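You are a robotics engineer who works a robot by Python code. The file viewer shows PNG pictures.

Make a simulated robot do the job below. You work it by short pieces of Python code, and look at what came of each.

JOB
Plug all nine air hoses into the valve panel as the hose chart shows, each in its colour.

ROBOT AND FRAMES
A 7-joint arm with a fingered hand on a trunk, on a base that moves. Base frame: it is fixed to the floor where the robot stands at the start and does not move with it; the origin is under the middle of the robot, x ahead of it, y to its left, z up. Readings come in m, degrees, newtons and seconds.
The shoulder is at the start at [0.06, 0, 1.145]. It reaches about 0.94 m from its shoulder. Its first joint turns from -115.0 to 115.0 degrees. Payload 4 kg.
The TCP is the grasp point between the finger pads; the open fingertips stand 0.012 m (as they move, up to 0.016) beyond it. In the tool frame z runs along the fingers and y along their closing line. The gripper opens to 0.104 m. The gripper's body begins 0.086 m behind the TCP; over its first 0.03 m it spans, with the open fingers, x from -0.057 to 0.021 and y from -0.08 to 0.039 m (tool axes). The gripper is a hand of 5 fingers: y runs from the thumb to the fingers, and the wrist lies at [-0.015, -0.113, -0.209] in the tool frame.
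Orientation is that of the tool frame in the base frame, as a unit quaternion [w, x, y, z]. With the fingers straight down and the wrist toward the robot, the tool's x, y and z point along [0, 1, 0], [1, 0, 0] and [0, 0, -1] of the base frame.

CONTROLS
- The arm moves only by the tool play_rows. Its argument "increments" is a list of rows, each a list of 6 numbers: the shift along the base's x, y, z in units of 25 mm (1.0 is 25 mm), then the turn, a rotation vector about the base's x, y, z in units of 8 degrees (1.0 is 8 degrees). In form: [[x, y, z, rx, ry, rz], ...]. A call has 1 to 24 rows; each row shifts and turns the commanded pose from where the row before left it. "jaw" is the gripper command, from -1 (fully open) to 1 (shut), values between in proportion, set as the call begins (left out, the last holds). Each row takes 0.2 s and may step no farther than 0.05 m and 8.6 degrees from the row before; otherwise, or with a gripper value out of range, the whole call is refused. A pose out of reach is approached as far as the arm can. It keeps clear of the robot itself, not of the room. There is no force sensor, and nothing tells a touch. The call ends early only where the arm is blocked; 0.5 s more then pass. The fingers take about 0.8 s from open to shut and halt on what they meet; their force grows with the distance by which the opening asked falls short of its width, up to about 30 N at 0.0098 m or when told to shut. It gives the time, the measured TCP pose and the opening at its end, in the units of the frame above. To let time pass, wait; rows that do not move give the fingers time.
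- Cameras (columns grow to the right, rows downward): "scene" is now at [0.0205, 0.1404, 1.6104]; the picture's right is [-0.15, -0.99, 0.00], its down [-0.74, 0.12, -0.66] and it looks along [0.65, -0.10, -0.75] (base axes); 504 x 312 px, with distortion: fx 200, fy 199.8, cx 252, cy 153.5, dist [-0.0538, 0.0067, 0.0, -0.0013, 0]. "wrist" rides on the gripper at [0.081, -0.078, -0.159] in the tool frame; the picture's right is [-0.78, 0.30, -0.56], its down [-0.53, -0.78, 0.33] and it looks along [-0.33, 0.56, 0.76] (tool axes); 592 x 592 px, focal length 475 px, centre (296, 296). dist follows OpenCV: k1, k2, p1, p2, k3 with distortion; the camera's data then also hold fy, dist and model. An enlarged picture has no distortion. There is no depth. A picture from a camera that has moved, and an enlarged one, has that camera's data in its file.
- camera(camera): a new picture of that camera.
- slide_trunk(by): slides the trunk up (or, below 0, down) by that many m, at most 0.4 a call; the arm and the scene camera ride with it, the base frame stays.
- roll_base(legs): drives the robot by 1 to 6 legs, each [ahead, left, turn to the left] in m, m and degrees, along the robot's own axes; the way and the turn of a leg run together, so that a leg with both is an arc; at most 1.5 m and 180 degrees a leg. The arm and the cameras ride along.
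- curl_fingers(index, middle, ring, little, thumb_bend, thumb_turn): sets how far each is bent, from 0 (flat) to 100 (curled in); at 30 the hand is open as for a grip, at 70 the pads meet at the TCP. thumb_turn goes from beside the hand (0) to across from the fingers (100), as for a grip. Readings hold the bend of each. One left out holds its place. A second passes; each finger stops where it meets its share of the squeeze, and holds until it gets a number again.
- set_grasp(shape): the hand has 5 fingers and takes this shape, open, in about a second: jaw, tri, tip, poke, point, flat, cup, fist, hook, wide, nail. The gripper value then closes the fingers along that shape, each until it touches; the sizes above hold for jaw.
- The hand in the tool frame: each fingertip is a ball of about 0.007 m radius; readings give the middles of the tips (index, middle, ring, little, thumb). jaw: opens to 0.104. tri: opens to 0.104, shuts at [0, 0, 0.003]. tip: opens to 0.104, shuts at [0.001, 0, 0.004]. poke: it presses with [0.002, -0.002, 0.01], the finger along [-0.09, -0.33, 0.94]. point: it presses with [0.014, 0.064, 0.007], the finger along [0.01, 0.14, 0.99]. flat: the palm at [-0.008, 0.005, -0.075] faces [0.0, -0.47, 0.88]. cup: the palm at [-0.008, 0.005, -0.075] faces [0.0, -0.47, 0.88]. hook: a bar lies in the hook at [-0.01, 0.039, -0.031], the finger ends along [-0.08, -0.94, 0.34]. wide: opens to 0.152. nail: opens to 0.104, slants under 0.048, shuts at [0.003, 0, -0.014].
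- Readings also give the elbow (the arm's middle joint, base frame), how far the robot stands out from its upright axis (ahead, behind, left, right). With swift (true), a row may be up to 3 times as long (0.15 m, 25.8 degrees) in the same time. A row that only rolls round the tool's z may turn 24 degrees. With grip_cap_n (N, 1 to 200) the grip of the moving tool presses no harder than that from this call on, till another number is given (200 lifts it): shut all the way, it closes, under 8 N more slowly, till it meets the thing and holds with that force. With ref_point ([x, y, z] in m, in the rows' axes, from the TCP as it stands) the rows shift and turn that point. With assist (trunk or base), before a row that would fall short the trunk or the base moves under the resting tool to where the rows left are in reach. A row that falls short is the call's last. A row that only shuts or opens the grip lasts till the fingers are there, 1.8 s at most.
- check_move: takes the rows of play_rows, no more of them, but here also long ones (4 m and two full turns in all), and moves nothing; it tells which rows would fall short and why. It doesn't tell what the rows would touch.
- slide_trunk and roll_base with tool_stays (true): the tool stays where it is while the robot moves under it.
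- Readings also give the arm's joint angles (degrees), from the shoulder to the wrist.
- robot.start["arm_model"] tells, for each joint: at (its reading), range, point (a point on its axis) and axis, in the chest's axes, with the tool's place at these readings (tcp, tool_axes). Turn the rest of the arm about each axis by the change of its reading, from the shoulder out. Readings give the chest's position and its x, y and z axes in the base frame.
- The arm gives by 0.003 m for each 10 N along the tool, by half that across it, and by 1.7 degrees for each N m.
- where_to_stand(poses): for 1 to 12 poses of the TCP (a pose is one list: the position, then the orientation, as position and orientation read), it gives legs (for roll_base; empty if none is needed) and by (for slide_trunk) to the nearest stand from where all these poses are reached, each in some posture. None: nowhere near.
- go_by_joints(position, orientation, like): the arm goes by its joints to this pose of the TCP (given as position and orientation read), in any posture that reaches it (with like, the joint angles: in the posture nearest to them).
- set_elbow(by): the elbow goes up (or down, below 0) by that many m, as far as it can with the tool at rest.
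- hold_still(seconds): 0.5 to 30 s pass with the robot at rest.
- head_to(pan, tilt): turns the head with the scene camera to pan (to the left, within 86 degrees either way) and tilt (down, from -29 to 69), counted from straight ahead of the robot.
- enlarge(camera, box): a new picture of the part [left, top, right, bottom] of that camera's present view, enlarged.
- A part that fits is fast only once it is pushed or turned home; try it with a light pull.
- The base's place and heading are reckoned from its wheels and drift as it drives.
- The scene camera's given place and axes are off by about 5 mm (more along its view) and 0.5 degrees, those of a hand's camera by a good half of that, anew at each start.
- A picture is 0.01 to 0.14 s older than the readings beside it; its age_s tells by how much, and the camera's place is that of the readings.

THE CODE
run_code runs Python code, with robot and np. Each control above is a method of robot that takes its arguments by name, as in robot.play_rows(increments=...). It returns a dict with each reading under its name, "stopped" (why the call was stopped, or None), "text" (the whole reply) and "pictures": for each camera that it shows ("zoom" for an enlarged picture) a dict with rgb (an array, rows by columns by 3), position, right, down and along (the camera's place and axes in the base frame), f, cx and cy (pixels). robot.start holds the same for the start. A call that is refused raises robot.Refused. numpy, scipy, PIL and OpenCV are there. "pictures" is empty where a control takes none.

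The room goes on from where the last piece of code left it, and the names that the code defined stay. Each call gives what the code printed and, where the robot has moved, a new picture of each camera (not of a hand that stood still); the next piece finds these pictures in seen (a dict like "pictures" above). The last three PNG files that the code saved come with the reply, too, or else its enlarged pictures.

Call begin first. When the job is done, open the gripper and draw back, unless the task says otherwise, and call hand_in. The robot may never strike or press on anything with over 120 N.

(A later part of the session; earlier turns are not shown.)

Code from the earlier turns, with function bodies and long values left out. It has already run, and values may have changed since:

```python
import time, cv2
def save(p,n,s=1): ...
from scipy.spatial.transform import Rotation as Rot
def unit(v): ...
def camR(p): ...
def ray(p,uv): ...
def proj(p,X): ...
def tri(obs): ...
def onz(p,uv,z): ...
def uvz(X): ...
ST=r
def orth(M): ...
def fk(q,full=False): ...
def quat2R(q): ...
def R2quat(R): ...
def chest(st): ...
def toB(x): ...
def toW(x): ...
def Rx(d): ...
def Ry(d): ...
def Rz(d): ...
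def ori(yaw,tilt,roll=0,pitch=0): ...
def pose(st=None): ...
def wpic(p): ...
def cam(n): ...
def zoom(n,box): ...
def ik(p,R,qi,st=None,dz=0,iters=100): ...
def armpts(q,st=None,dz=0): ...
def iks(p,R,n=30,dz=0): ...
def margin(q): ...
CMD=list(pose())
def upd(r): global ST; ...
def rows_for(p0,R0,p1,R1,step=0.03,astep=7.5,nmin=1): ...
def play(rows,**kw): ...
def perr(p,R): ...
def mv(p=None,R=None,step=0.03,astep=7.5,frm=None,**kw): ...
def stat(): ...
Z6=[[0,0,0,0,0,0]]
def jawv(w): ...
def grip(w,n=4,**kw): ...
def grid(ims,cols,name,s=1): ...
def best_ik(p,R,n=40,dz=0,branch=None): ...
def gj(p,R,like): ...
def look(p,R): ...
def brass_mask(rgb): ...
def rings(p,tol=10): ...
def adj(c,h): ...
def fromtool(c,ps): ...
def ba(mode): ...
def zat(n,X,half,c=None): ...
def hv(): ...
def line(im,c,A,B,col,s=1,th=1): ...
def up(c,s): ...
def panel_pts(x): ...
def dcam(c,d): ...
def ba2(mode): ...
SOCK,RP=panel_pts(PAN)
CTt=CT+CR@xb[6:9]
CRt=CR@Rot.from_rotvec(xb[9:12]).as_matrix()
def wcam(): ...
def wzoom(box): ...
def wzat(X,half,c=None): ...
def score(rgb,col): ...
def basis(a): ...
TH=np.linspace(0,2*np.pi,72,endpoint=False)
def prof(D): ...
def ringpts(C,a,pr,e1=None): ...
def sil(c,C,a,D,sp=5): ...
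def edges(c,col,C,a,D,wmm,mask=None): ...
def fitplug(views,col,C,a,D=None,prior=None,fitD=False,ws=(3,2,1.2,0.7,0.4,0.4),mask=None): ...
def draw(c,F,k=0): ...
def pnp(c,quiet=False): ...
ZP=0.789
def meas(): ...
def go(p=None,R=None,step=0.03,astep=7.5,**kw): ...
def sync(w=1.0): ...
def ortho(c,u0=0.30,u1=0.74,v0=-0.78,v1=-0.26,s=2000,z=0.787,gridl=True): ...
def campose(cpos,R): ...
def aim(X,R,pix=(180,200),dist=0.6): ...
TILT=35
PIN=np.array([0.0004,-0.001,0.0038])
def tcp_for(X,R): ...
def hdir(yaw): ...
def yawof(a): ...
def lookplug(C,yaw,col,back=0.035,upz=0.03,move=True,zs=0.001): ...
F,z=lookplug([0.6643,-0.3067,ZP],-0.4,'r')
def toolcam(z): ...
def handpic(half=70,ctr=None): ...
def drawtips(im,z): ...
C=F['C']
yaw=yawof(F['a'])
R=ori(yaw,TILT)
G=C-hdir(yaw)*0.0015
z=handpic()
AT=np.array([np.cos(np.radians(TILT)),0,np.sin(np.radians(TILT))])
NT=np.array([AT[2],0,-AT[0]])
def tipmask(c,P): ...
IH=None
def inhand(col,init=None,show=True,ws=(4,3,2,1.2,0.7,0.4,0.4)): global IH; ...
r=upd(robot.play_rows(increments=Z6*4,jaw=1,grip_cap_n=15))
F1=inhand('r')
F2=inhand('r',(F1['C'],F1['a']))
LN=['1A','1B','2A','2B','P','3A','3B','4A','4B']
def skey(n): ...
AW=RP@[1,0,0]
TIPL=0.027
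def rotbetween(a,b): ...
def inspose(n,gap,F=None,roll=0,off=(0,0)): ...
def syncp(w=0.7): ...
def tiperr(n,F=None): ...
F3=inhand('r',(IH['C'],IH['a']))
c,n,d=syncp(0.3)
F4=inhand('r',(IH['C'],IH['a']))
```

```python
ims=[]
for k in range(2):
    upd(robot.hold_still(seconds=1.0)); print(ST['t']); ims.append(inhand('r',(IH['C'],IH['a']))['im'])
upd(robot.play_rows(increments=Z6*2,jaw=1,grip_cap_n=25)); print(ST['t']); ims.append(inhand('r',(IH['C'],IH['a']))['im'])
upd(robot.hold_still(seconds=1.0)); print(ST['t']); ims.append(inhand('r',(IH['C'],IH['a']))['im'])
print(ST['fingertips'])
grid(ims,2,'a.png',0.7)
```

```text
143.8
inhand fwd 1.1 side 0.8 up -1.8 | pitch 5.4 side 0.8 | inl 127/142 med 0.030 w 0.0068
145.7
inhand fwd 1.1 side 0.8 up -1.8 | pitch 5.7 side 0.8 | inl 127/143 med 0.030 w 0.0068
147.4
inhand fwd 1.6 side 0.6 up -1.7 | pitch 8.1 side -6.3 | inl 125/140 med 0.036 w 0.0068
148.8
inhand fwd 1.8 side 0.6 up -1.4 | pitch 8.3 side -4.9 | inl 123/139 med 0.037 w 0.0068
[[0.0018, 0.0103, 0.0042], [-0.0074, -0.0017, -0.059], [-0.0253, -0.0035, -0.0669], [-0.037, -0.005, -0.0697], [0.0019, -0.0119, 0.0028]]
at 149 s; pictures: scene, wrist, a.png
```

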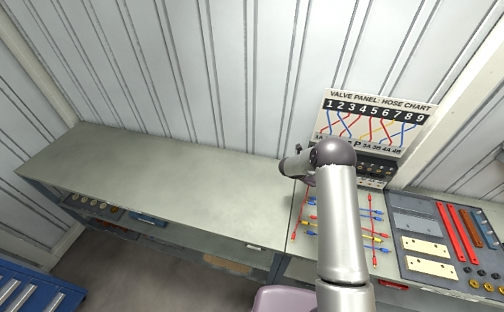

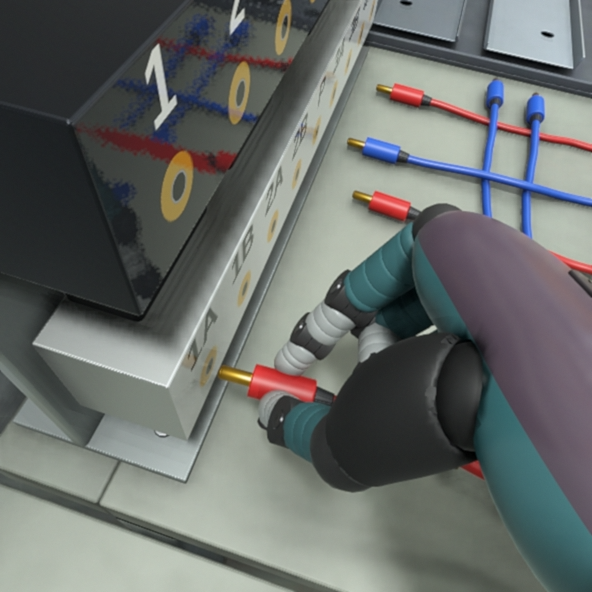

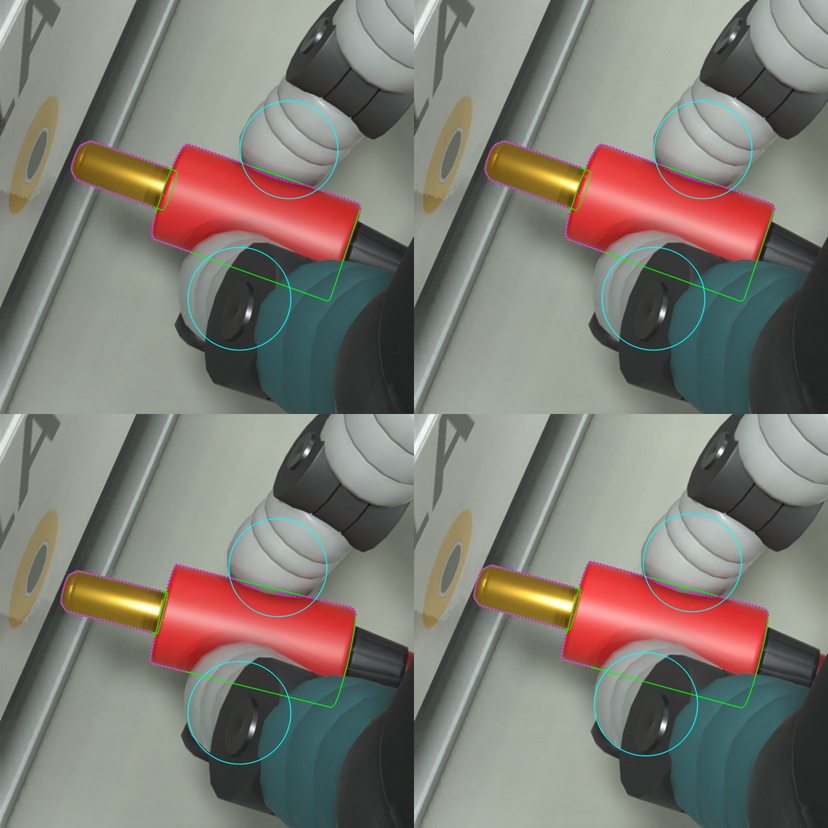

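```python
ims=[]
upd(robot.play_rows(increments=Z6*2,jaw=1,grip_cap_n=15)); ims.append(inhand('r',(IH['C'],IH['a']))['im'])
go(*inspose('1A',0.004),step=0.008)
c,n,d=syncp(0.3); print(n,d*1000); ims.append(inhand('r',(IH['C'],IH['a']))['im']); tiperr('1A')
go(*inspose('1A',0.002),step=0.008)
c,n,d=syncp(0.3); print(n,d*1000); Fq=inhand('r',(IH['C'],IH['a'])); tiperr('1A'); stat()
def drawsock(im,z,n):
    # z is a tool-frame camera
    S=SOCK[skey(n)]
    for r_ in(0.0032,0.009):
        P=S+r_*(np.outer(np.cos(TH),RP[:,1])+np.outer(np.sin(TH),RP[:,2])); uv=proj(z,(P-CMD[0])@CMD[1])
        cv2.polylines(im,[(uv*16).astype(np.int32)],True,(0,0,255),1,cv2.LINE_AA,4)
    return im
ims.append(drawsock(Fq['im'],Fq['views'][0],'1A'))
grid(ims[1:],2,'a.png')
```

```text
inhand fwd 1.9 side 0.5 up -1.8 | pitch 6.7 side 5.6 | inl 122/139 med 0.030 w 0.0056
0 [0. 0. 0. 0. 0. 0.]
inhand fwd 1.5 side 0.3 up -2.4 | pitch 7.4 side 2.4 | inl 121/136 med 0.033 w 0.0055
  tip rel socket u -4.5 v 1.5 z -0.1 | yaw 3.2 pitch 0.8
0 [0. 0. 0. 0. 0. 0.]
inhand fwd 1.4 side 0.3 up -2.4 | pitch 6.4 side 2.6 | inl 121/135 med 0.035 w 0.0055
  tip rel socket u -2.0 v 0.2 z -0.6 | yaw -0.1 pitch -1.0
p [ 0.6778 -0.3302  0.8411] err mm [ 0.   0.  -1.7] deg [ 0.3 -0.   0.1] q [-10.9, 64.9, 9.3, 76.7, 104.3, -51.5, -11.7] w 0.0055 chest z 1.1433
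at 154 s; pictures: scene, wrist, a.png
```

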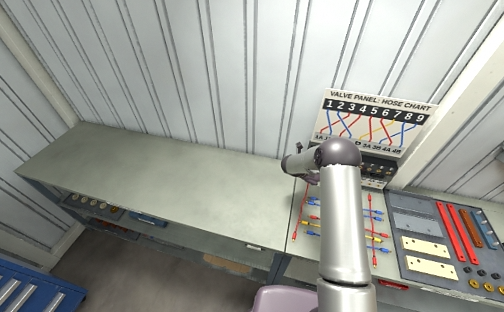

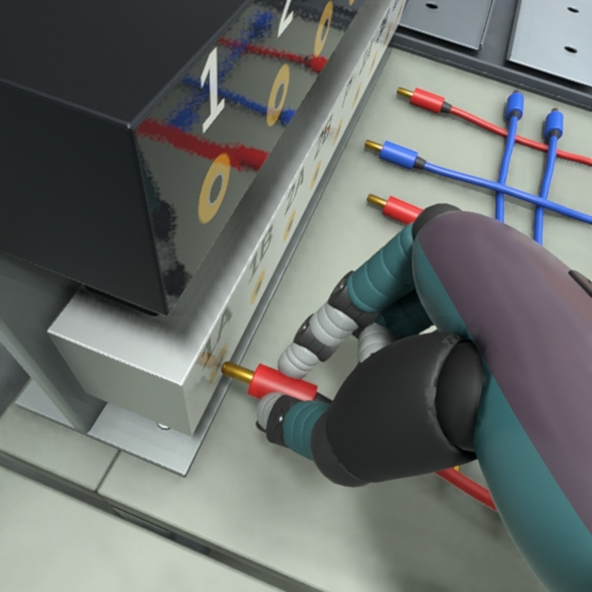

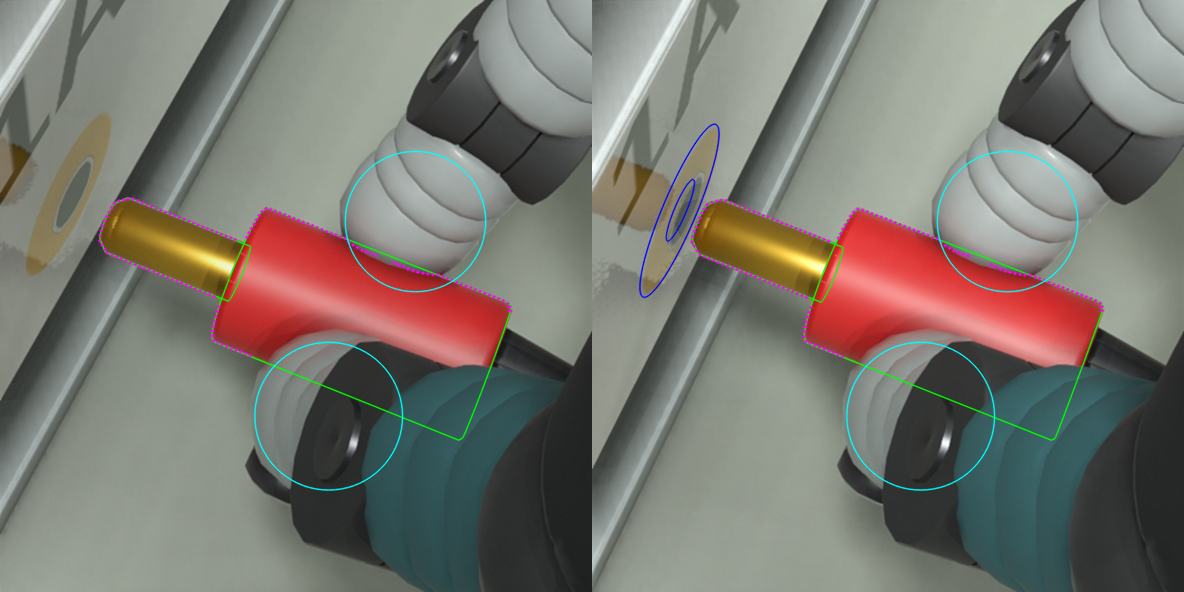

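```python
Fref=IH
go(*inspose('1A',-0.005,Fref),step=0.003)
ims=[]
Fq=inhand('r',(IH['C'],IH['a'])); tiperr('1A'); stat(); ims.append(drawsock(Fq['im'],Fq['views'][0],'1A'))
grid(ims,1,'a.png')
```

```text
inhand fwd 0.6 side 0.5 up -2.4 | pitch 5.0 side 2.0 | inl 99/124 med 0.051 w 0.0064
  tip rel socket u 4.2 v 0.0 z -0.6 | yaw 0.6 pitch -1.5
p [ 0.6835 -0.3304  0.8439] err mm [-1.2  0.1  0.9] deg [-0.1  0.2 -0.1] q [-11.1, 65.4, 9.0, 75.5, 104.0, -51.6, -11.5] w 0.0064 chest z 1.1433
at 155 s; pictures: scene, wrist, a.png
```

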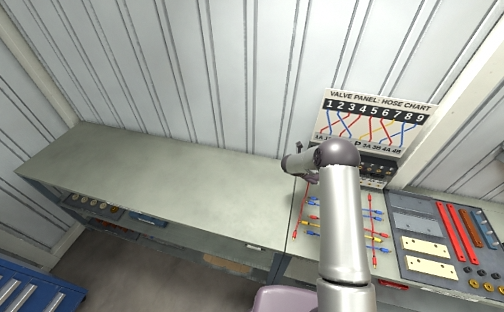

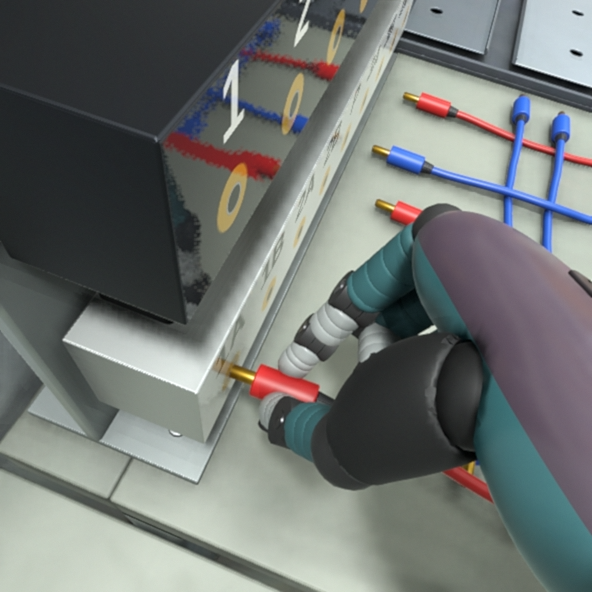

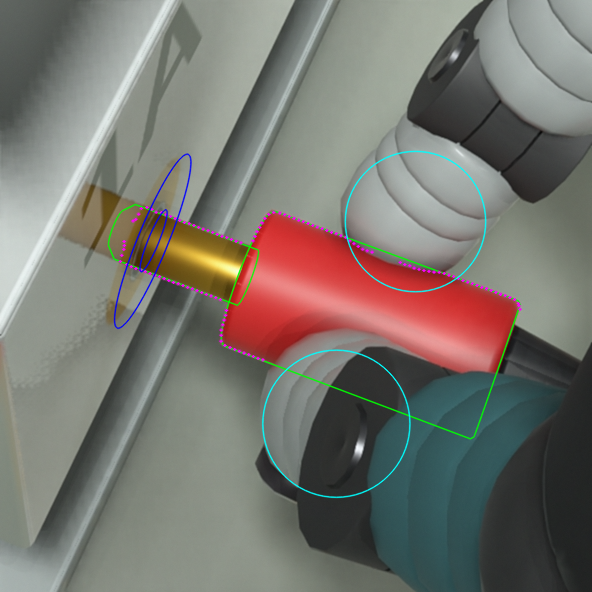

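```python
def depth(n,col):
    Fq=inhand(col,(IH['C'],IH['a']),ws=(2,1.5,1.0,0.7,0.4,0.4)); c,p,R=meas()
    tip=p+R@(Fq['C']+Fq['a']*TIPL); e=RP.T@(tip-SOCK[skey(n)])*1000
    print('  depth %.1f (v %.1f z %.1f) arm lag'%tuple(e),((p-CMD[0])*1000).round(1))
    sv=list(CMD); CMD[:]=[p,R]; im=drawsock(Fq['im'],Fq['views'][0],n); CMD[:]=sv
    return e[0],im
ims=[]
for g in(-0.009,-0.013):
    go(*inspose('1A',g,Fref),step=0.002); d,im=depth('1A','r'); ims.append(im)
grid(ims,2,'a.png')
```

```text
inhand fwd -1.2 side -1.5 up -2.9 | pitch 9.5 side 2.5 | inl 59/78 med 0.056 w 0.0061
  depth 5.3 (v 1.4 z 2.3) arm lag [-0.9 -0.3  1. ]
Traceback (most recent call last):
  File "code32", line 3, in depth
    Fq=inhand(col,(IH['C'],IH['a']),ws=(2,1.5,1.0,0.7,0.4,0.4)); c,p,R=meas()
  File "code27", line 15, in inhand
    F=fitplug([z],col,C0,a0,prior=pr,ws=ws,mask=tipmask)
  File "code22", line 75, in fitplug
    s=least_squares(f,np.zeros(5+(6+3*nv if fitD else 0)),diff_step=None,max_nfev=25); r=f(s.x,True)
  File "code22", line 71, in f
    r=np.concatenate(r)
ValueError: need at least one array to concatenate
at 159 s; pictures: scene, wrist, 186_zoom.png, 189_zoom.png
```

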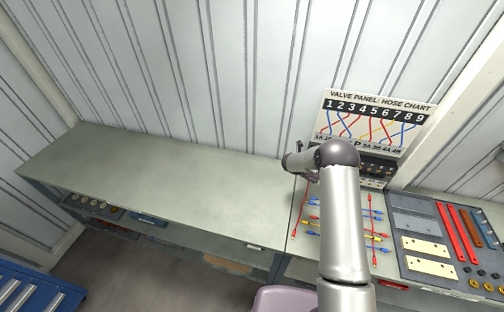

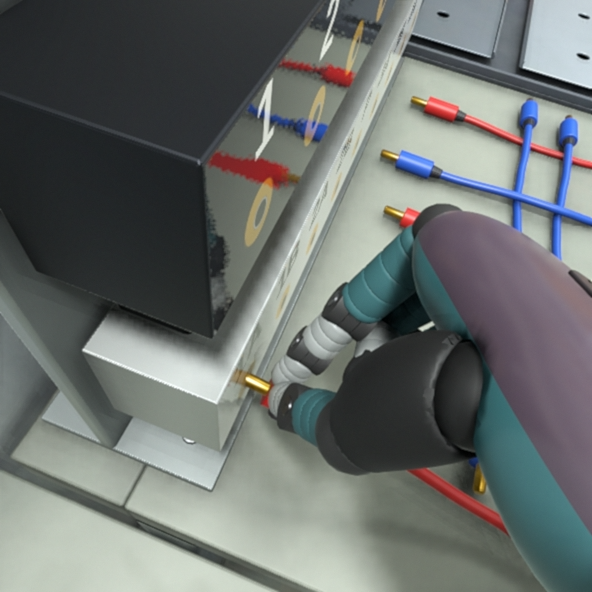

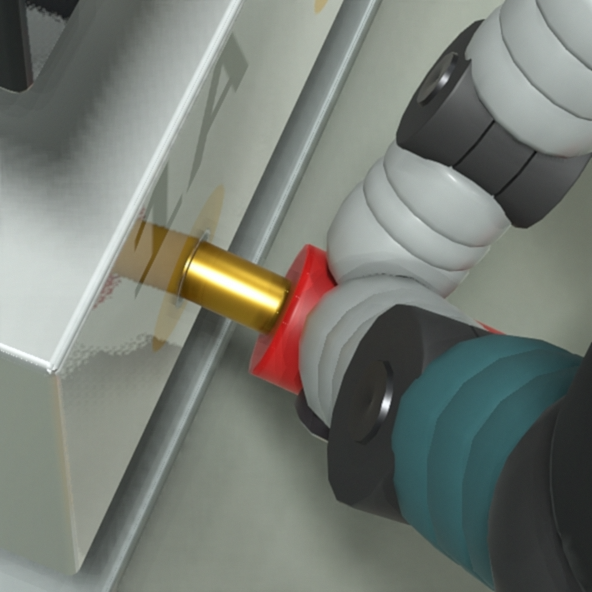

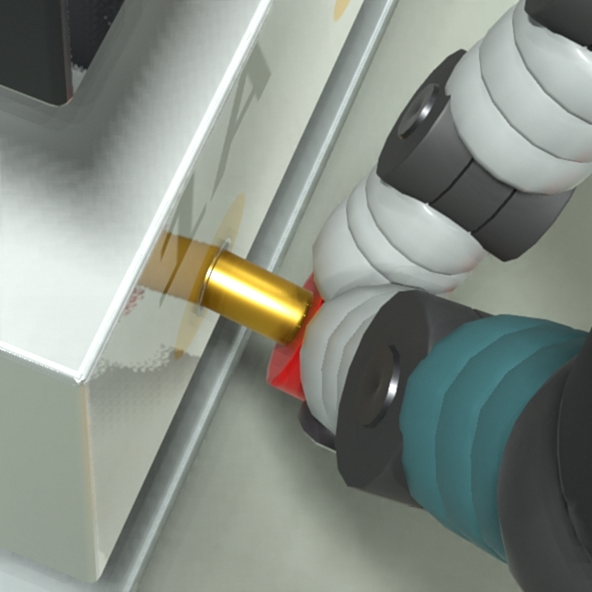

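```python
print(ST['grip_width'],ST['fingertips'])
go(CMD[0]+[-0.006,0,0.012],step=0.005)
grip(0.03)
go(tcp_for(SOCK[skey('1A')]+[-0.075,0,0.02],ori(0,35)),ori(0,35),step=0.015)
c,n,d=syncp(); print(n,d*1000)
z=wzat(SOCK[skey('1A')]+[-0.02,0,0],70,c); save(z,'a.png')
```

```text
0.0 [[0.0017, 0.0036, 0.0045], [-0.0077, -0.0044, -0.0527], [-0.0248, -0.0061, -0.0606], [-0.0362, -0.0073, -0.068], [-0.001, -0.0062, 0.0036]]
5 [-0.2393 -0.1588  1.0291 -0.3228  0.3858  0.3632]
at 163 s; pictures: scene, wrist, a.png
```

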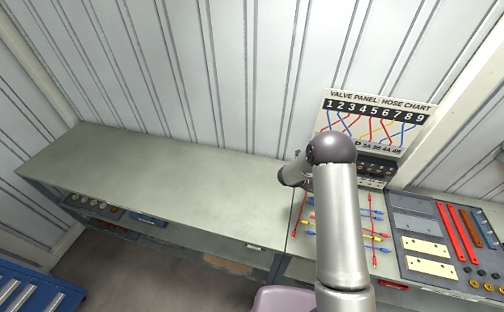

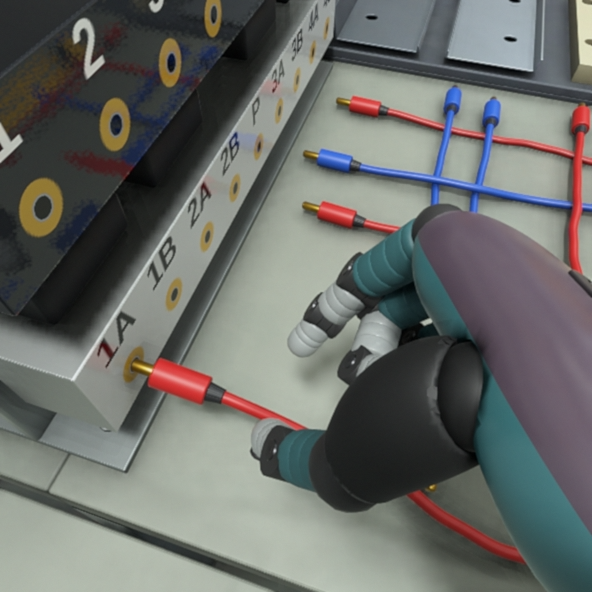

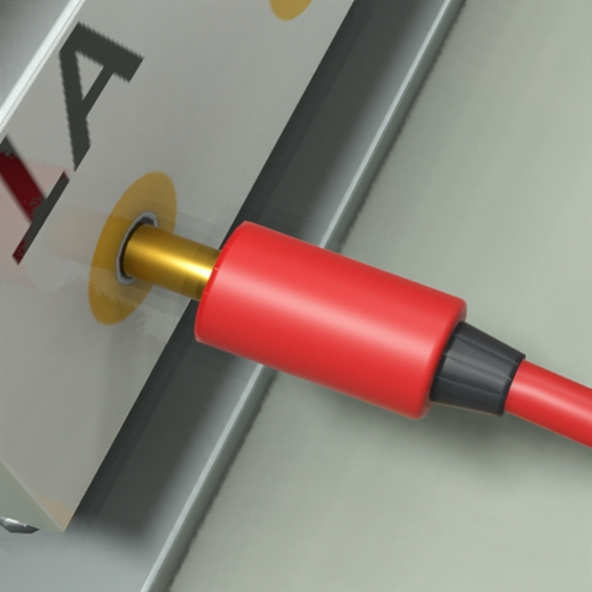

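```python
def seated(n,col,d0=0.004,c=None,show=False):
    c=c or syncp()[0]; S=SOCK[skey(n)]
    z=wzat(S-AW*0.02,70,c); z['position']=c['position']; z['right'],z['down'],z['along']=c['right'],c['down'],c['along']
    pr=lambda C_,a_:list((RP.T@(C_+a_*((S-C_)@AW)/(a_@AW)-S))[1:]/0.0007)+list((RP.T@a_)[1:]/0.1)
    def msk(cc,P):
        # ignore the stem edges at or behind the panel face
        uv=proj(cc,[S,S-AW*0.01]); d=unit(uv[1]-uv[0]); return (P-uv[0])@d<0.25*np.linalg.norm(uv[1]-uv[0])
    best=None
    for dd in (d0 if isinstance(d0,(list,tuple)) else [d0]):
        try: F=fitplug([z],col,S-AW*(TIPL-dd),AW,prior=pr,ws=(3,2,1.2,0.7,0.4,0.4),mask=msk)
        except Exception as e: continue
        if best is None or F['inl']>best['inl']: best=F
    F=best; e=RP.T@(F['C']+F['a']*TIPL-S)*1000; a=RP.T@F['a']
    print(n,'depth %.1f v %.1f z %.1f yaw %.1f pitch %.1f inl %d/%d'%(*e,yawof(a),np.degrees(np.arcsin(a[2])),F['inl'],F['n']))
    F['im']=draw(z,F); F['depth']=e[0]; return F
Fs=seated('1A','r',c=c); save(Fs['im'],'a.png')
```

```text
1A depth 3.4 v 0.1 z 0.5 yaw 1.0 pitch 10.5 inl 133/134
at 163 s; pictures: a.png
```

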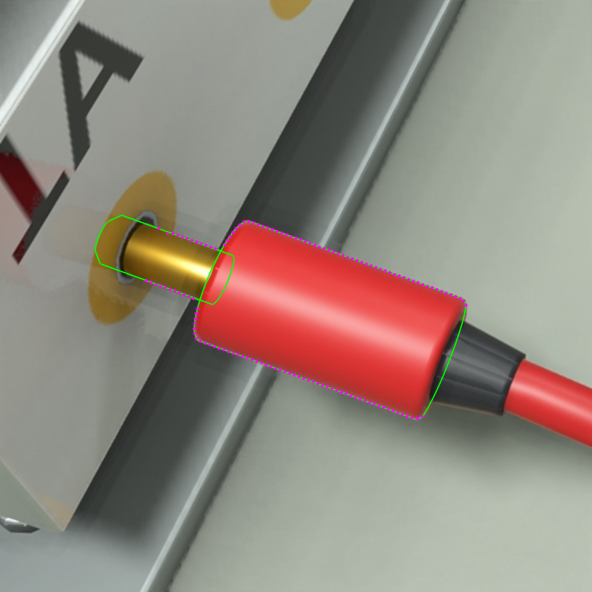

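```python
C=Fs['C']; a=Fs['a']; R=ori(yawof(a),TILT,pitch=np.degrees(np.arcsin(a[2])))
G=C-a*0.002-R@NT*0.0005
go(tcp_for(G+[-0.005,0,0.02],R),R); go(tcp_for(G,R),R,step=0.007)
r=upd(robot.play_rows(increments=Z6*4,jaw=1,grip_cap_n=15)); print(r['grip_width'],r['fingertips'],r['bend'])
def facemask(n):
    def m(cc,P):
        S=(SOCK[skey(n)]-CMD[0])@CMD[1]; aw=AW@CMD[1]
        uv=proj(cc,[S,S-aw*0.01]); d=unit(uv[1]-uv[0]); return ((P-uv[0])@d<0.3*np.linalg.norm(uv[1]-uv[0]))|tipmask(cc,P)
    return m
def inhand(col,init=None,ws=(4,3,2,1.2,0.7,0.4,0.4),n=None):
    global IH
    z=handpic(); C0,a0=init or (PIN+AT*0.0015-NT*0.001,AT)
    pr=lambda C_,a_:[(C_[1]-PIN[1])/0.003,a_[1]/0.2,((C_-PIN)@NT)/0.005,(a_@NT)/0.3]
    try: F=fitplug([z],col,C0,a0,prior=pr,ws=ws,mask=facemask(n) if n else tipmask)
    except Exception as e:
        print('fit failed',e); return dict(im=z['rgb'],inl=0,n=0,C=C0,a=a0,views=[z],up=-9,fwd=-9,pitch=0,side=0)
    d=(F['C']-PIN)*1000; a=F['a']; F.update(fwd=d@AT,up=d@NT,pitch=np.degrees(np.arctan2(a@NT,a@AT)),side=np.degrees(np.arcsin(a[1])))
    print('inhand fwd %.1f side %.1f up %.1f | pitch %.1f side %.1f | inl %d/%d med %.3f w %.4f'%(d@AT,d[1],d@NT,F['pitch'],F['side'],F['inl'],F['n'],F['med'],ST['grip_width']))
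    F['im']=drawtips(draw(z,F),z); IH=F; return F
def depth(n,col):
    Fq=inhand(col,(IH['C'],IH['a']),ws=(2,1.5,1.0,0.7,0.4,0.4),n=n); c,p,R=meas()
    tip=p+R@(Fq['C']+Fq['a']*TIPL); e=RP.T@(tip-SOCK[skey(n)])*1000
    print('  depth %.1f (v %.1f z %.1f) arm lag'%tuple(e),((p-CMD[0])*1000).round(1))
    sv=list(CMD); CMD[:]=[p,R]; im=drawsock(Fq['im'],Fq['views'][0],n); CMD[:]=sv
    return e[0],im
ims=[]
inhand('r',n='1A'); d,im=depth('1A','r'); ims.append(im)
Fref=dict(C=IH['C'],a=AT)
Fref=IH
go(*inspose('1A',-0.0034,Fref),step=0.002,astep=3); d,im=depth('1A','r'); ims.append(im)
grid(ims,2,'a.png')
```

```text
0.0062 [[0.0014, 0.0096, 0.0037], [-0.0076, -0.0031, -0.0575], [-0.0246, -0.0059, -0.0654], [-0.0365, -0.0067, -0.0697], [-0.0003, -0.0125, 0.0024]] [66.0, 100.0, 100.0, 100.0, 66.0, 100.0]
inhand fwd 2.9 side 0.6 up 0.9 | pitch 0.0 side -0.8 | inl 109/109 med 0.024 w 0.0062
inhand fwd 2.9 side 0.6 up 0.9 | pitch -0.0 side -0.7 | inl 109/109 med 0.025 w 0.0062
  depth 2.9 (v -0.1 z 0.4) arm lag [-1.3  0.1 -0.7]
inhand fwd 2.8 side 0.8 up 0.9 | pitch 1.1 side -0.9 | inl 111/112 med 0.020 w 0.0061
  depth 2.0 (v -0.0 z -0.7) arm lag [-1.2  0.  -1.3]
at 169 s; pictures: scene, wrist, a.png
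```

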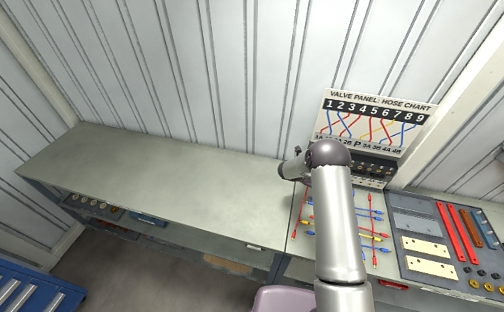

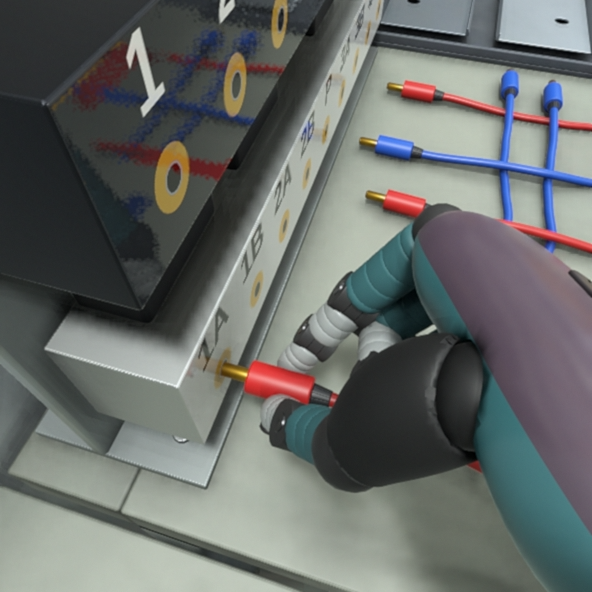

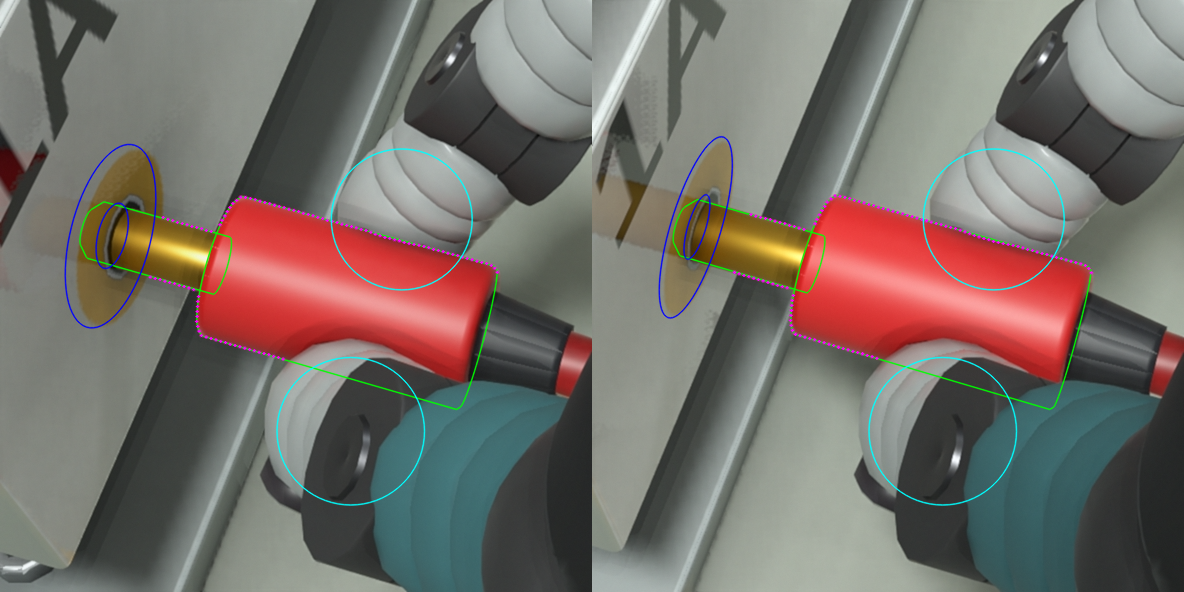

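```python
Fref=IH; ims=[]
for k in range(9):
    go(CMD[0]+AW*0.0015); d,im=depth('1A','r'); ims.append(im)
    if abs(IH['up']-Fref['up'])>1.3 or abs(IH['fwd']-Fref['fwd'])>3 or d>13.3: break
grid(ims[-4:],2,'a.png',0.8)
```

```text
inhand fwd 2.6 side 0.7 up 0.8 | pitch 0.4 side -1.0 | inl 106/108 med 0.016 w 0.0061
  depth 3.1 (v 0.7 z -1.1) arm lag [-1.5  0.8 -1.2]
inhand fwd 2.6 side 0.8 up 0.8 | pitch -0.1 side -0.4 | inl 100/101 med 0.016 w 0.0062
  depth 3.9 (v -0.3 z -0.4) arm lag [-2.2  0.  -0.3]
inhand fwd 2.5 side 0.8 up 0.8 | pitch 0.3 side -0.5 | inl 95/96 med 0.015 w 0.0062
  depth 5.1 (v 0.2 z -0.8) arm lag [-2.4  0.5 -0.8]
inhand fwd 2.6 side 0.9 up 0.9 | pitch 0.3 side -0.2 | inl 88/90 med 0.015 w 0.0062
  depth 6.7 (v 0.4 z -1.2) arm lag [-2.3  0.9 -1.2]
inhand fwd 2.4 side 0.9 up 0.9 | pitch -0.2 side -0.1 | inl 76/78 med 0.013 w 0.0062
  depth 7.2 (v 0.4 z -1.3) arm lag [-3.2  0.9 -1.1]
inhand fwd 1.9 side 0.8 up 0.8 | pitch -1.0 side -0.8 | inl 68/72 med 0.015 w 0.0062
  depth 7.9 (v 0.2 z -0.6) arm lag [-3.4  0.4  0.1]
inhand fwd 1.7 side 0.9 up 0.8 | pitch -0.3 side -0.4 | inl 63/67 med 0.016 w 0.0062
  depth 8.2 (v 0.4 z -1.1) arm lag [-4.4  0.8 -0.7]
inhand fwd 2.3 side 1.2 up 1.5 | pitch -2.7 side -1.4 | inl 51/56 med 0.019 w 0.0072
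  depth 9.4 (v 0.2 z -1.6) arm lag [-5.3  0.5 -0.7]
inhand fwd 1.9 side 1.4 up 1.4 | pitch -3.1 side -1.0 | inl 46/51 med 0.022 w 0.0076
  depth 10.8 (v -1.0 z -2.4) arm lag [-5.  -0.2 -1.3]
at 176 s; pictures: scene, wrist, a.png
```

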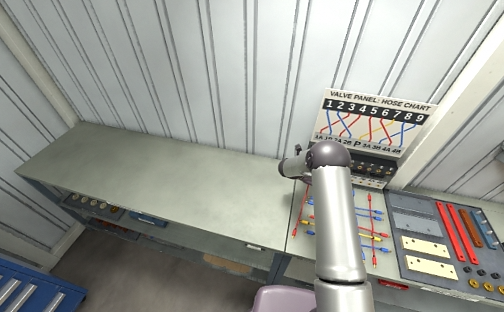

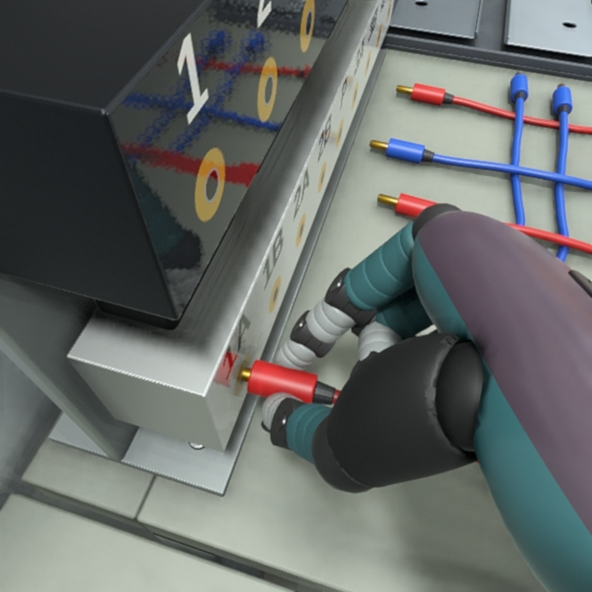

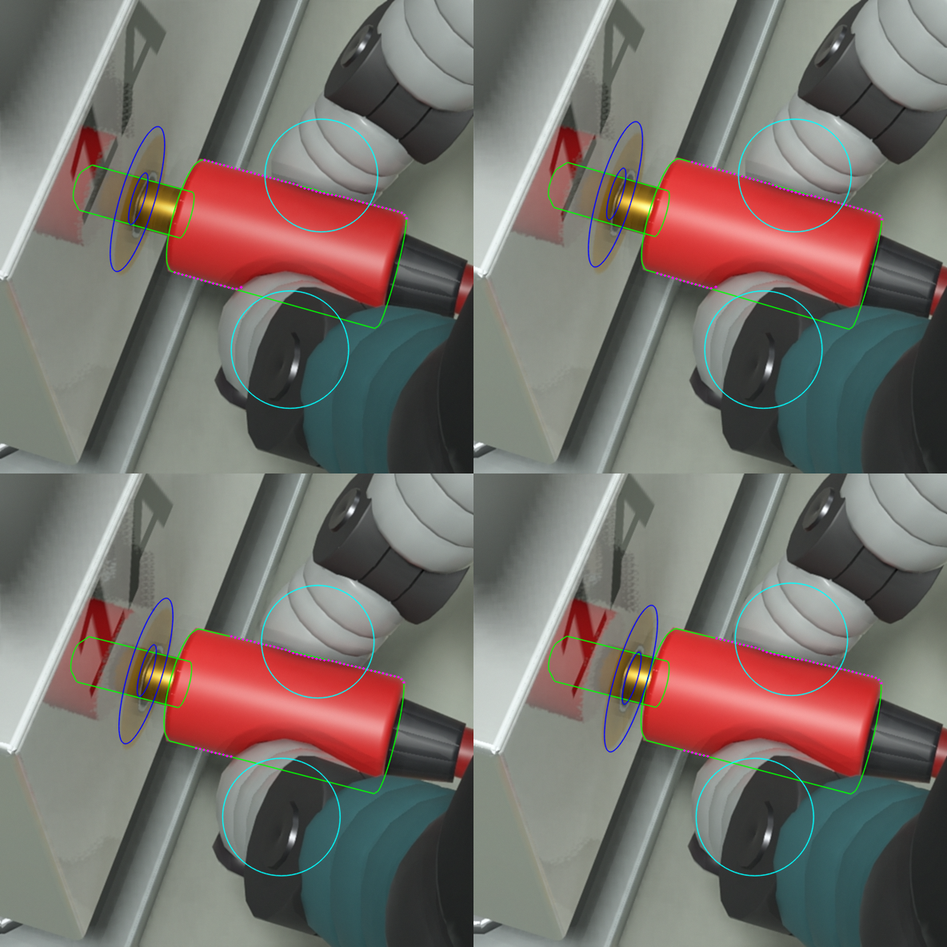

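```python
def facemask(n):
    def m(cc,P):
        S=(SOCK[skey(n)]-CMD[0])@CMD[1]; aw=AW@CMD[1]; C=IH['C']; a=IH['a']
        uv=proj(cc,[C+a*0.0150,C]); d=unit(uv[1]-uv[0]); return ((P-uv[0])@d<0)|tipmask(cc,P)
    return m
ims=[]
for k in range(4):
    go(CMD[0]+AW*0.0015); d,im=depth('1A','r'); ims.append(im); print(perr(*CMD)[1].round(2))
    if abs(IH['up']-Fref['up'])>1.8 or abs(IH['fwd']-Fref['fwd'])>3: break
grid(ims[-4:],2,'a.png',0.8)
```

```text
inhand fwd 2.6 side 1.5 up 1.4 | pitch 0.5 side -1.7 | inl 80/85 med 0.021 w 0.0076
  depth 13.2 (v -0.1 z -0.9) arm lag [-4.8  0.3 -1.6]
[-0.1   0.16 -0.08]
inhand fwd 2.3 side 1.2 up 1.3 | pitch 0.6 side -1.3 | inl 79/86 med 0.025 w 0.0072
  depth 14.9 (v 0.1 z -1.2) arm lag [-4.4  0.5 -1.7]
[-0.05  0.26 -0.07]
inhand fwd 2.0 side 1.3 up 1.4 | pitch 1.5 side -1.5 | inl 83/86 med 0.023 w 0.0077
  depth 15.0 (v 0.1 z -1.0) arm lag [-5.5  0.5 -2.1]
[-0.05  0.26 -0.07]
inhand fwd 1.8 side 1.3 up 1.4 | pitch 1.4 side -1.4 | inl 82/85 med 0.020 w 0.0078
  depth 14.5 (v -0.0 z -2.4) arm lag [-7.2  0.4 -3.3]
[-0.11  0.41 -0.09]
at 178 s; pictures: scene, wrist, a.png
```

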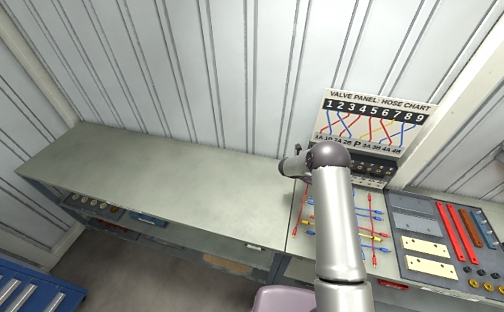

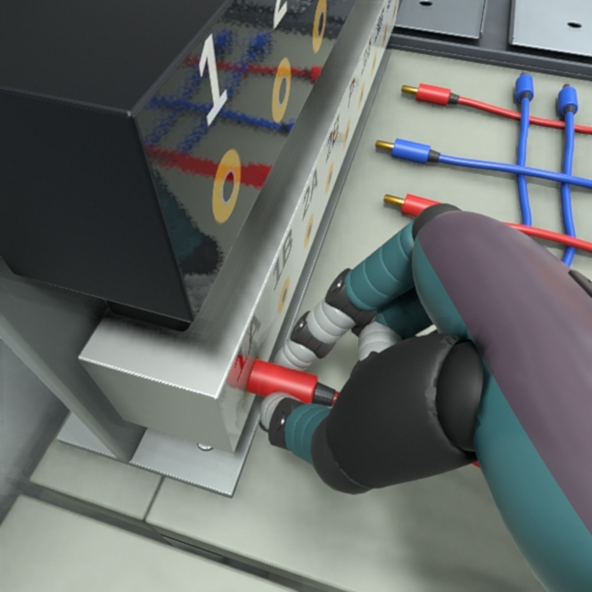

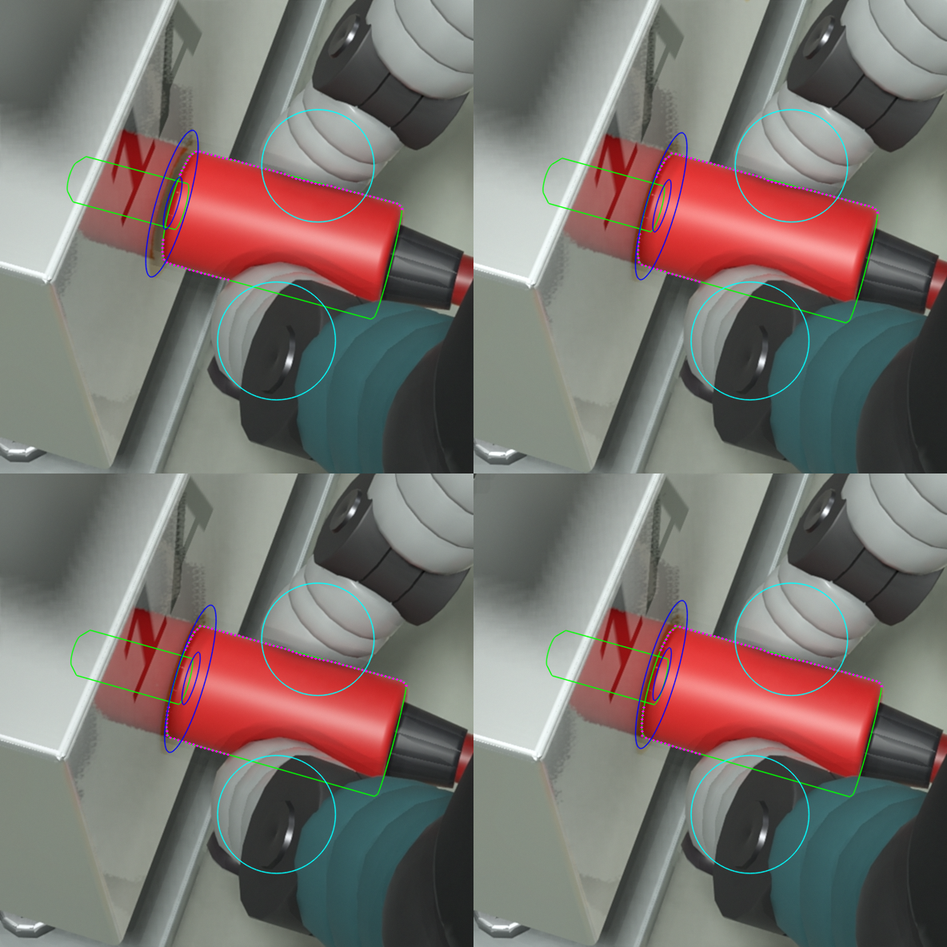

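```python
ims=[]
for s in (0.0055,0.001,0.001):
    go(CMD[0]-AW*s+[0,0,0],step=0.003); d,im=depth('1A','r'); ims.append(im)
go(CMD[0]+AW*0.001)
grip(0.026,n=3); print(ST['grip_width'])
go(CMD[0]+[-0.012,0,0.02],step=0.012)
go(tcp_for(SOCK[skey('1A')]+[-0.075,0,0.02],ori(0,35)),ori(0,35),step=0.02)
Fs=seated('1A','r',[0.014,0.011]); grid([ims[-1],Fs['im']],2,'a.png')
```

```text
inhand fwd 2.7 side 1.2 up 1.5 | pitch 1.3 side -1.2 | inl 83/85 med 0.021 w 0.0081
  depth 14.6 (v 0.2 z -1.0) arm lag [-2.5  0.5 -2.1]
inhand fwd 3.2 side 1.1 up 1.6 | pitch 1.5 side -1.2 | inl 81/83 med 0.024 w 0.0081
  depth 13.0 (v 1.0 z -1.6) arm lag [-3.7  1.2 -2.8]
inhand fwd 3.6 side 1.0 up 1.6 | pitch 1.2 side -1.1 | inl 85/86 med 0.025 w 0.0081
  depth 13.0 (v 1.0 z -1.6) arm lag [-3.   1.1 -2.8]
0.0238
1A depth 13.9 v -0.1 z -0.1 yaw -0.3 pitch -0.1 inl 87/87
at 184 s; pictures: scene, wrist, a.png
```

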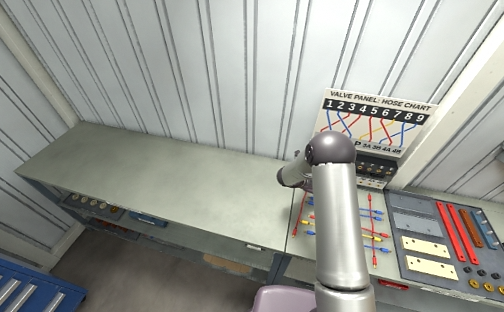

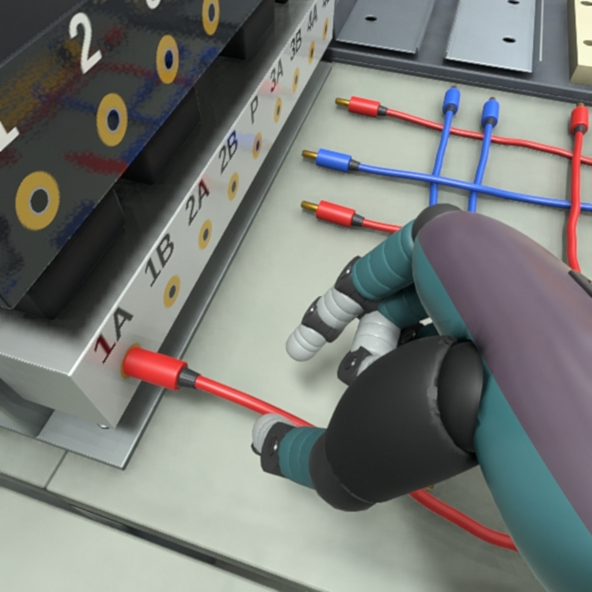

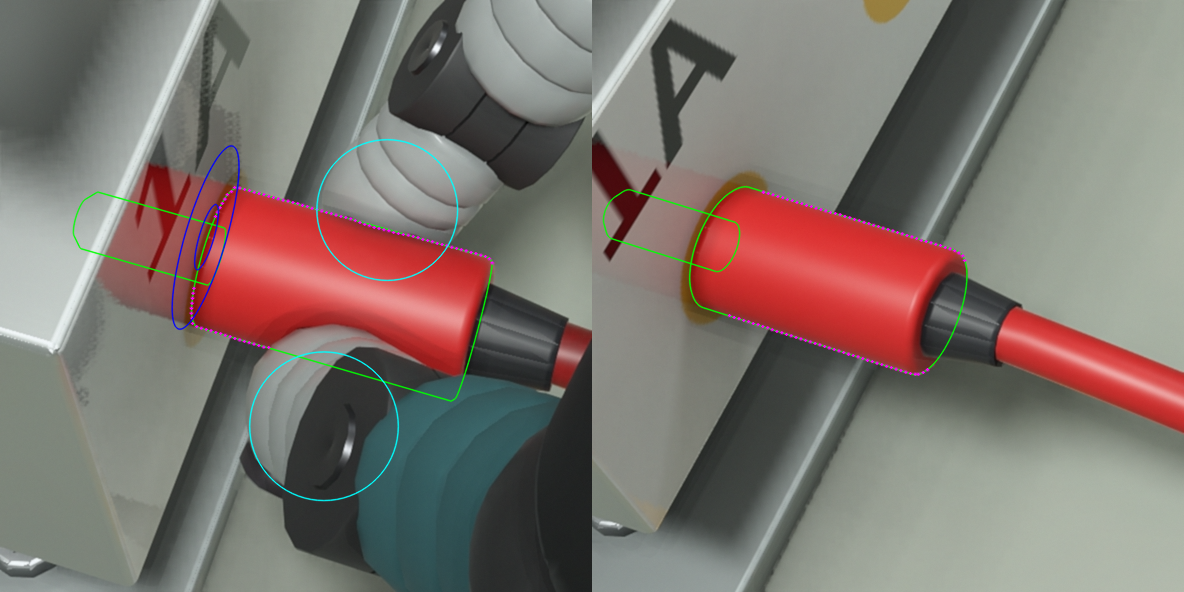

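```python
def armcheck(path,q=None):
    q=np.array(ST['joint angles']) if q is None else q
    for p,R in path:
        q,e=ik(p,R,q); print(np.array(p).round(3),q.round(0),round(e,4))
go([0.55,-0.36,0.92],ori(20,35))
go([0.47,-0.38,0.90],ori(90,35)); sync(); stat()
F,z=lookplug([0.451,-0.335,ZP],90,'y'); stat(); save(draw(z,F),'a.png')
```

```text
p [ 0.4708 -0.3807  0.8976] err mm [ 0.2  1.1 -1.3] deg [ 0.  0. -0.] q [43.4, 46.3, 22.3, 120.2, -80.2, -29.1, 65.5] w 0.0238 chest z 1.1441
plug [ 0.4557 -0.3366  0.7889] yaw 89.0 pitch -0.4 inl 150 155
p [ 0.4518 -0.3714  0.8219] err mm [ 0.2  0.6 -0.4] deg [ 0.  0. -0.] q [40.3, 59.2, 17.5, 119.1, -65.5, -34.1, 44.5] w 0.0238 chest z 1.1441
at 189 s; pictures: scene, wrist, a.png
```

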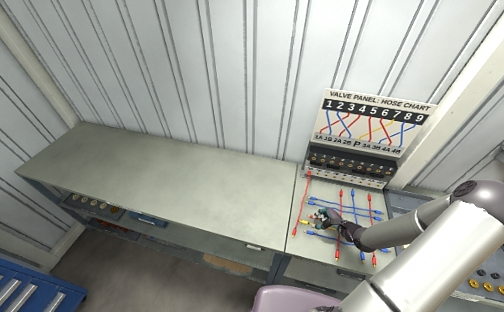

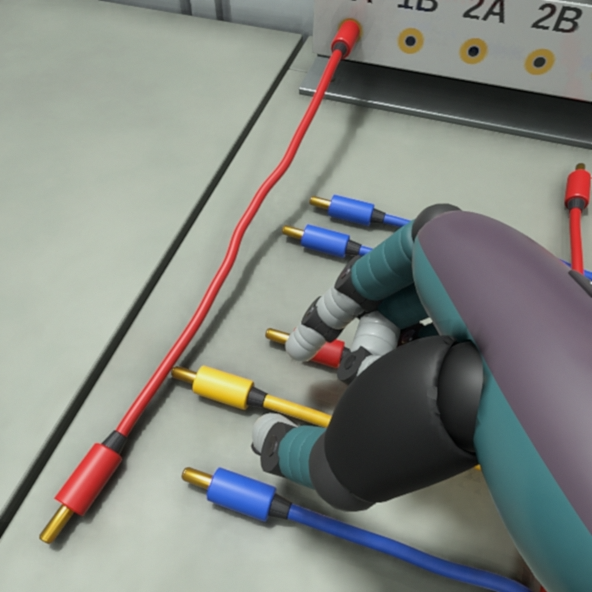

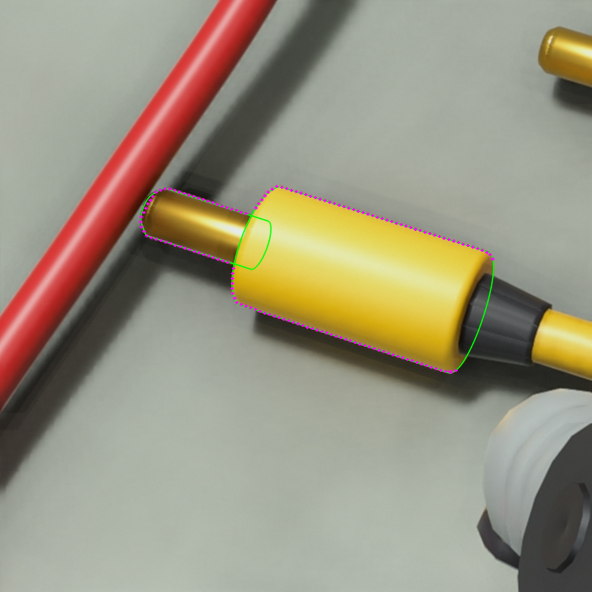

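```python
def grasp(F,col,dz=-0.0008,back=0.0015,cap=15,w=0.026,pitch=0):
    C=F['C']; yaw=yawof(F['a']); R=ori(yaw,TILT,pitch=pitch); G=C-hdir(yaw)*back
    grip(w,n=1)
    go(tcp_for(G+[0,0,0.02],R),R); go(tcp_for(G+[0,0,dz],R),R,step=0.007)
    r=upd(robot.play_rows(increments=Z6*4,jaw=1,grip_cap_n=cap))
    return inhand(col,(PIN+AT*back-NT*dz*0.5,AT))
F1=grasp(F,'y'); stat()
go(CMD[0]-hdir(89)*0.012+[0,0,0.008],step=0.007)
go(CMD[0]-hdir(89)*0.005+[0,0,0.04],step=0.02)
F2=inhand('y',(IH['C'],IH['a'])); grid([F1['im'],F2['im']],2,'a.png',0.8)
def plugpose(X,yaw,pitch=0,roll=0,tilt=None):
    R=ori(yaw,TILT if tilt is None else tilt,roll=roll,pitch=pitch); return tcp_for(X,R),R
def path(poses,step=0.03,astep=7.5,check=True,dry=False,**kw):
    p0,R0=CMD; rows=[]
    for p,R in poses: rows+=rows_for(p0,R0,p,R,step,astep); p0,R0=np.array(p,float),R
    if dry:
        q=[]; p0,R0=CMD
        for p,R in poses: q+=rows_for(p0,R0,p,R,0.1,20); p0,R0=np.array(p,float),R
        print(robot.check_move(increments=q[:24])['text'],len(q)); return
    r=play(rows,**kw); CMD[:]=[p0,R0]
    if r['stopped'] or np.linalg.norm(perr(*CMD)[0])>6: print('OFF',perr(*CMD)); sync()
    return r
tail=np.array([0.450,-0.644,ZP])
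LIFT=[plugpose(tail+0.295*(hdir(89)*np.cos(np.radians(t))+np.array([0,0,np.sin(np.radians(t))])),89,pitch=0.7*t) for t in (20,35,50,60)]
path(LIFT,dry=True); armcheck(LIFT)
```

```text
inhand fwd 2.2 side -2.0 up -0.3 | pitch 0.1 side -0.7 | inl 118/142 med 0.043 w 0.0068
p [ 0.4566 -0.3405  0.7919] err mm [-0.1  0.1  0.9] deg [ 0.1 -0.1 -0.3] q [34.3, 65.0, 16.5, 117.9, -53.0, -37.6, 35.4] w 0.0068 chest z 1.1441
inhand fwd 2.8 side -1.5 up -1.4 | pitch 2.4 side -3.9 | inl 123/141 med 0.046 w 0.0066
every row is in reach
fingertips at the last pose, as now bent (base frame): [[0.677, -0.035, 1.045], [0.712, -0.089, 1.049], [0.718, -0.098, 1.035], [0.722, -0.104, 1.024], [0.66, -0.052, 1.046]] 4
[ 0.456 -0.37   0.892] [ 52.  56.  26. 119. -89. -37.  71.] 0.0
[ 0.455 -0.406  0.96 ] [  58.   50.   24.  116. -104.  -50.   93.] 0.0
[ 0.454 -0.458  1.016] [  62.   48.   22.  108. -112.  -65.  108.] 0.0
[ 0.454 -0.5    1.045] [  65.   50.   22.  101. -115.  -74.  117.] 0.0
at 196 s; pictures: scene, wrist, a.png
```

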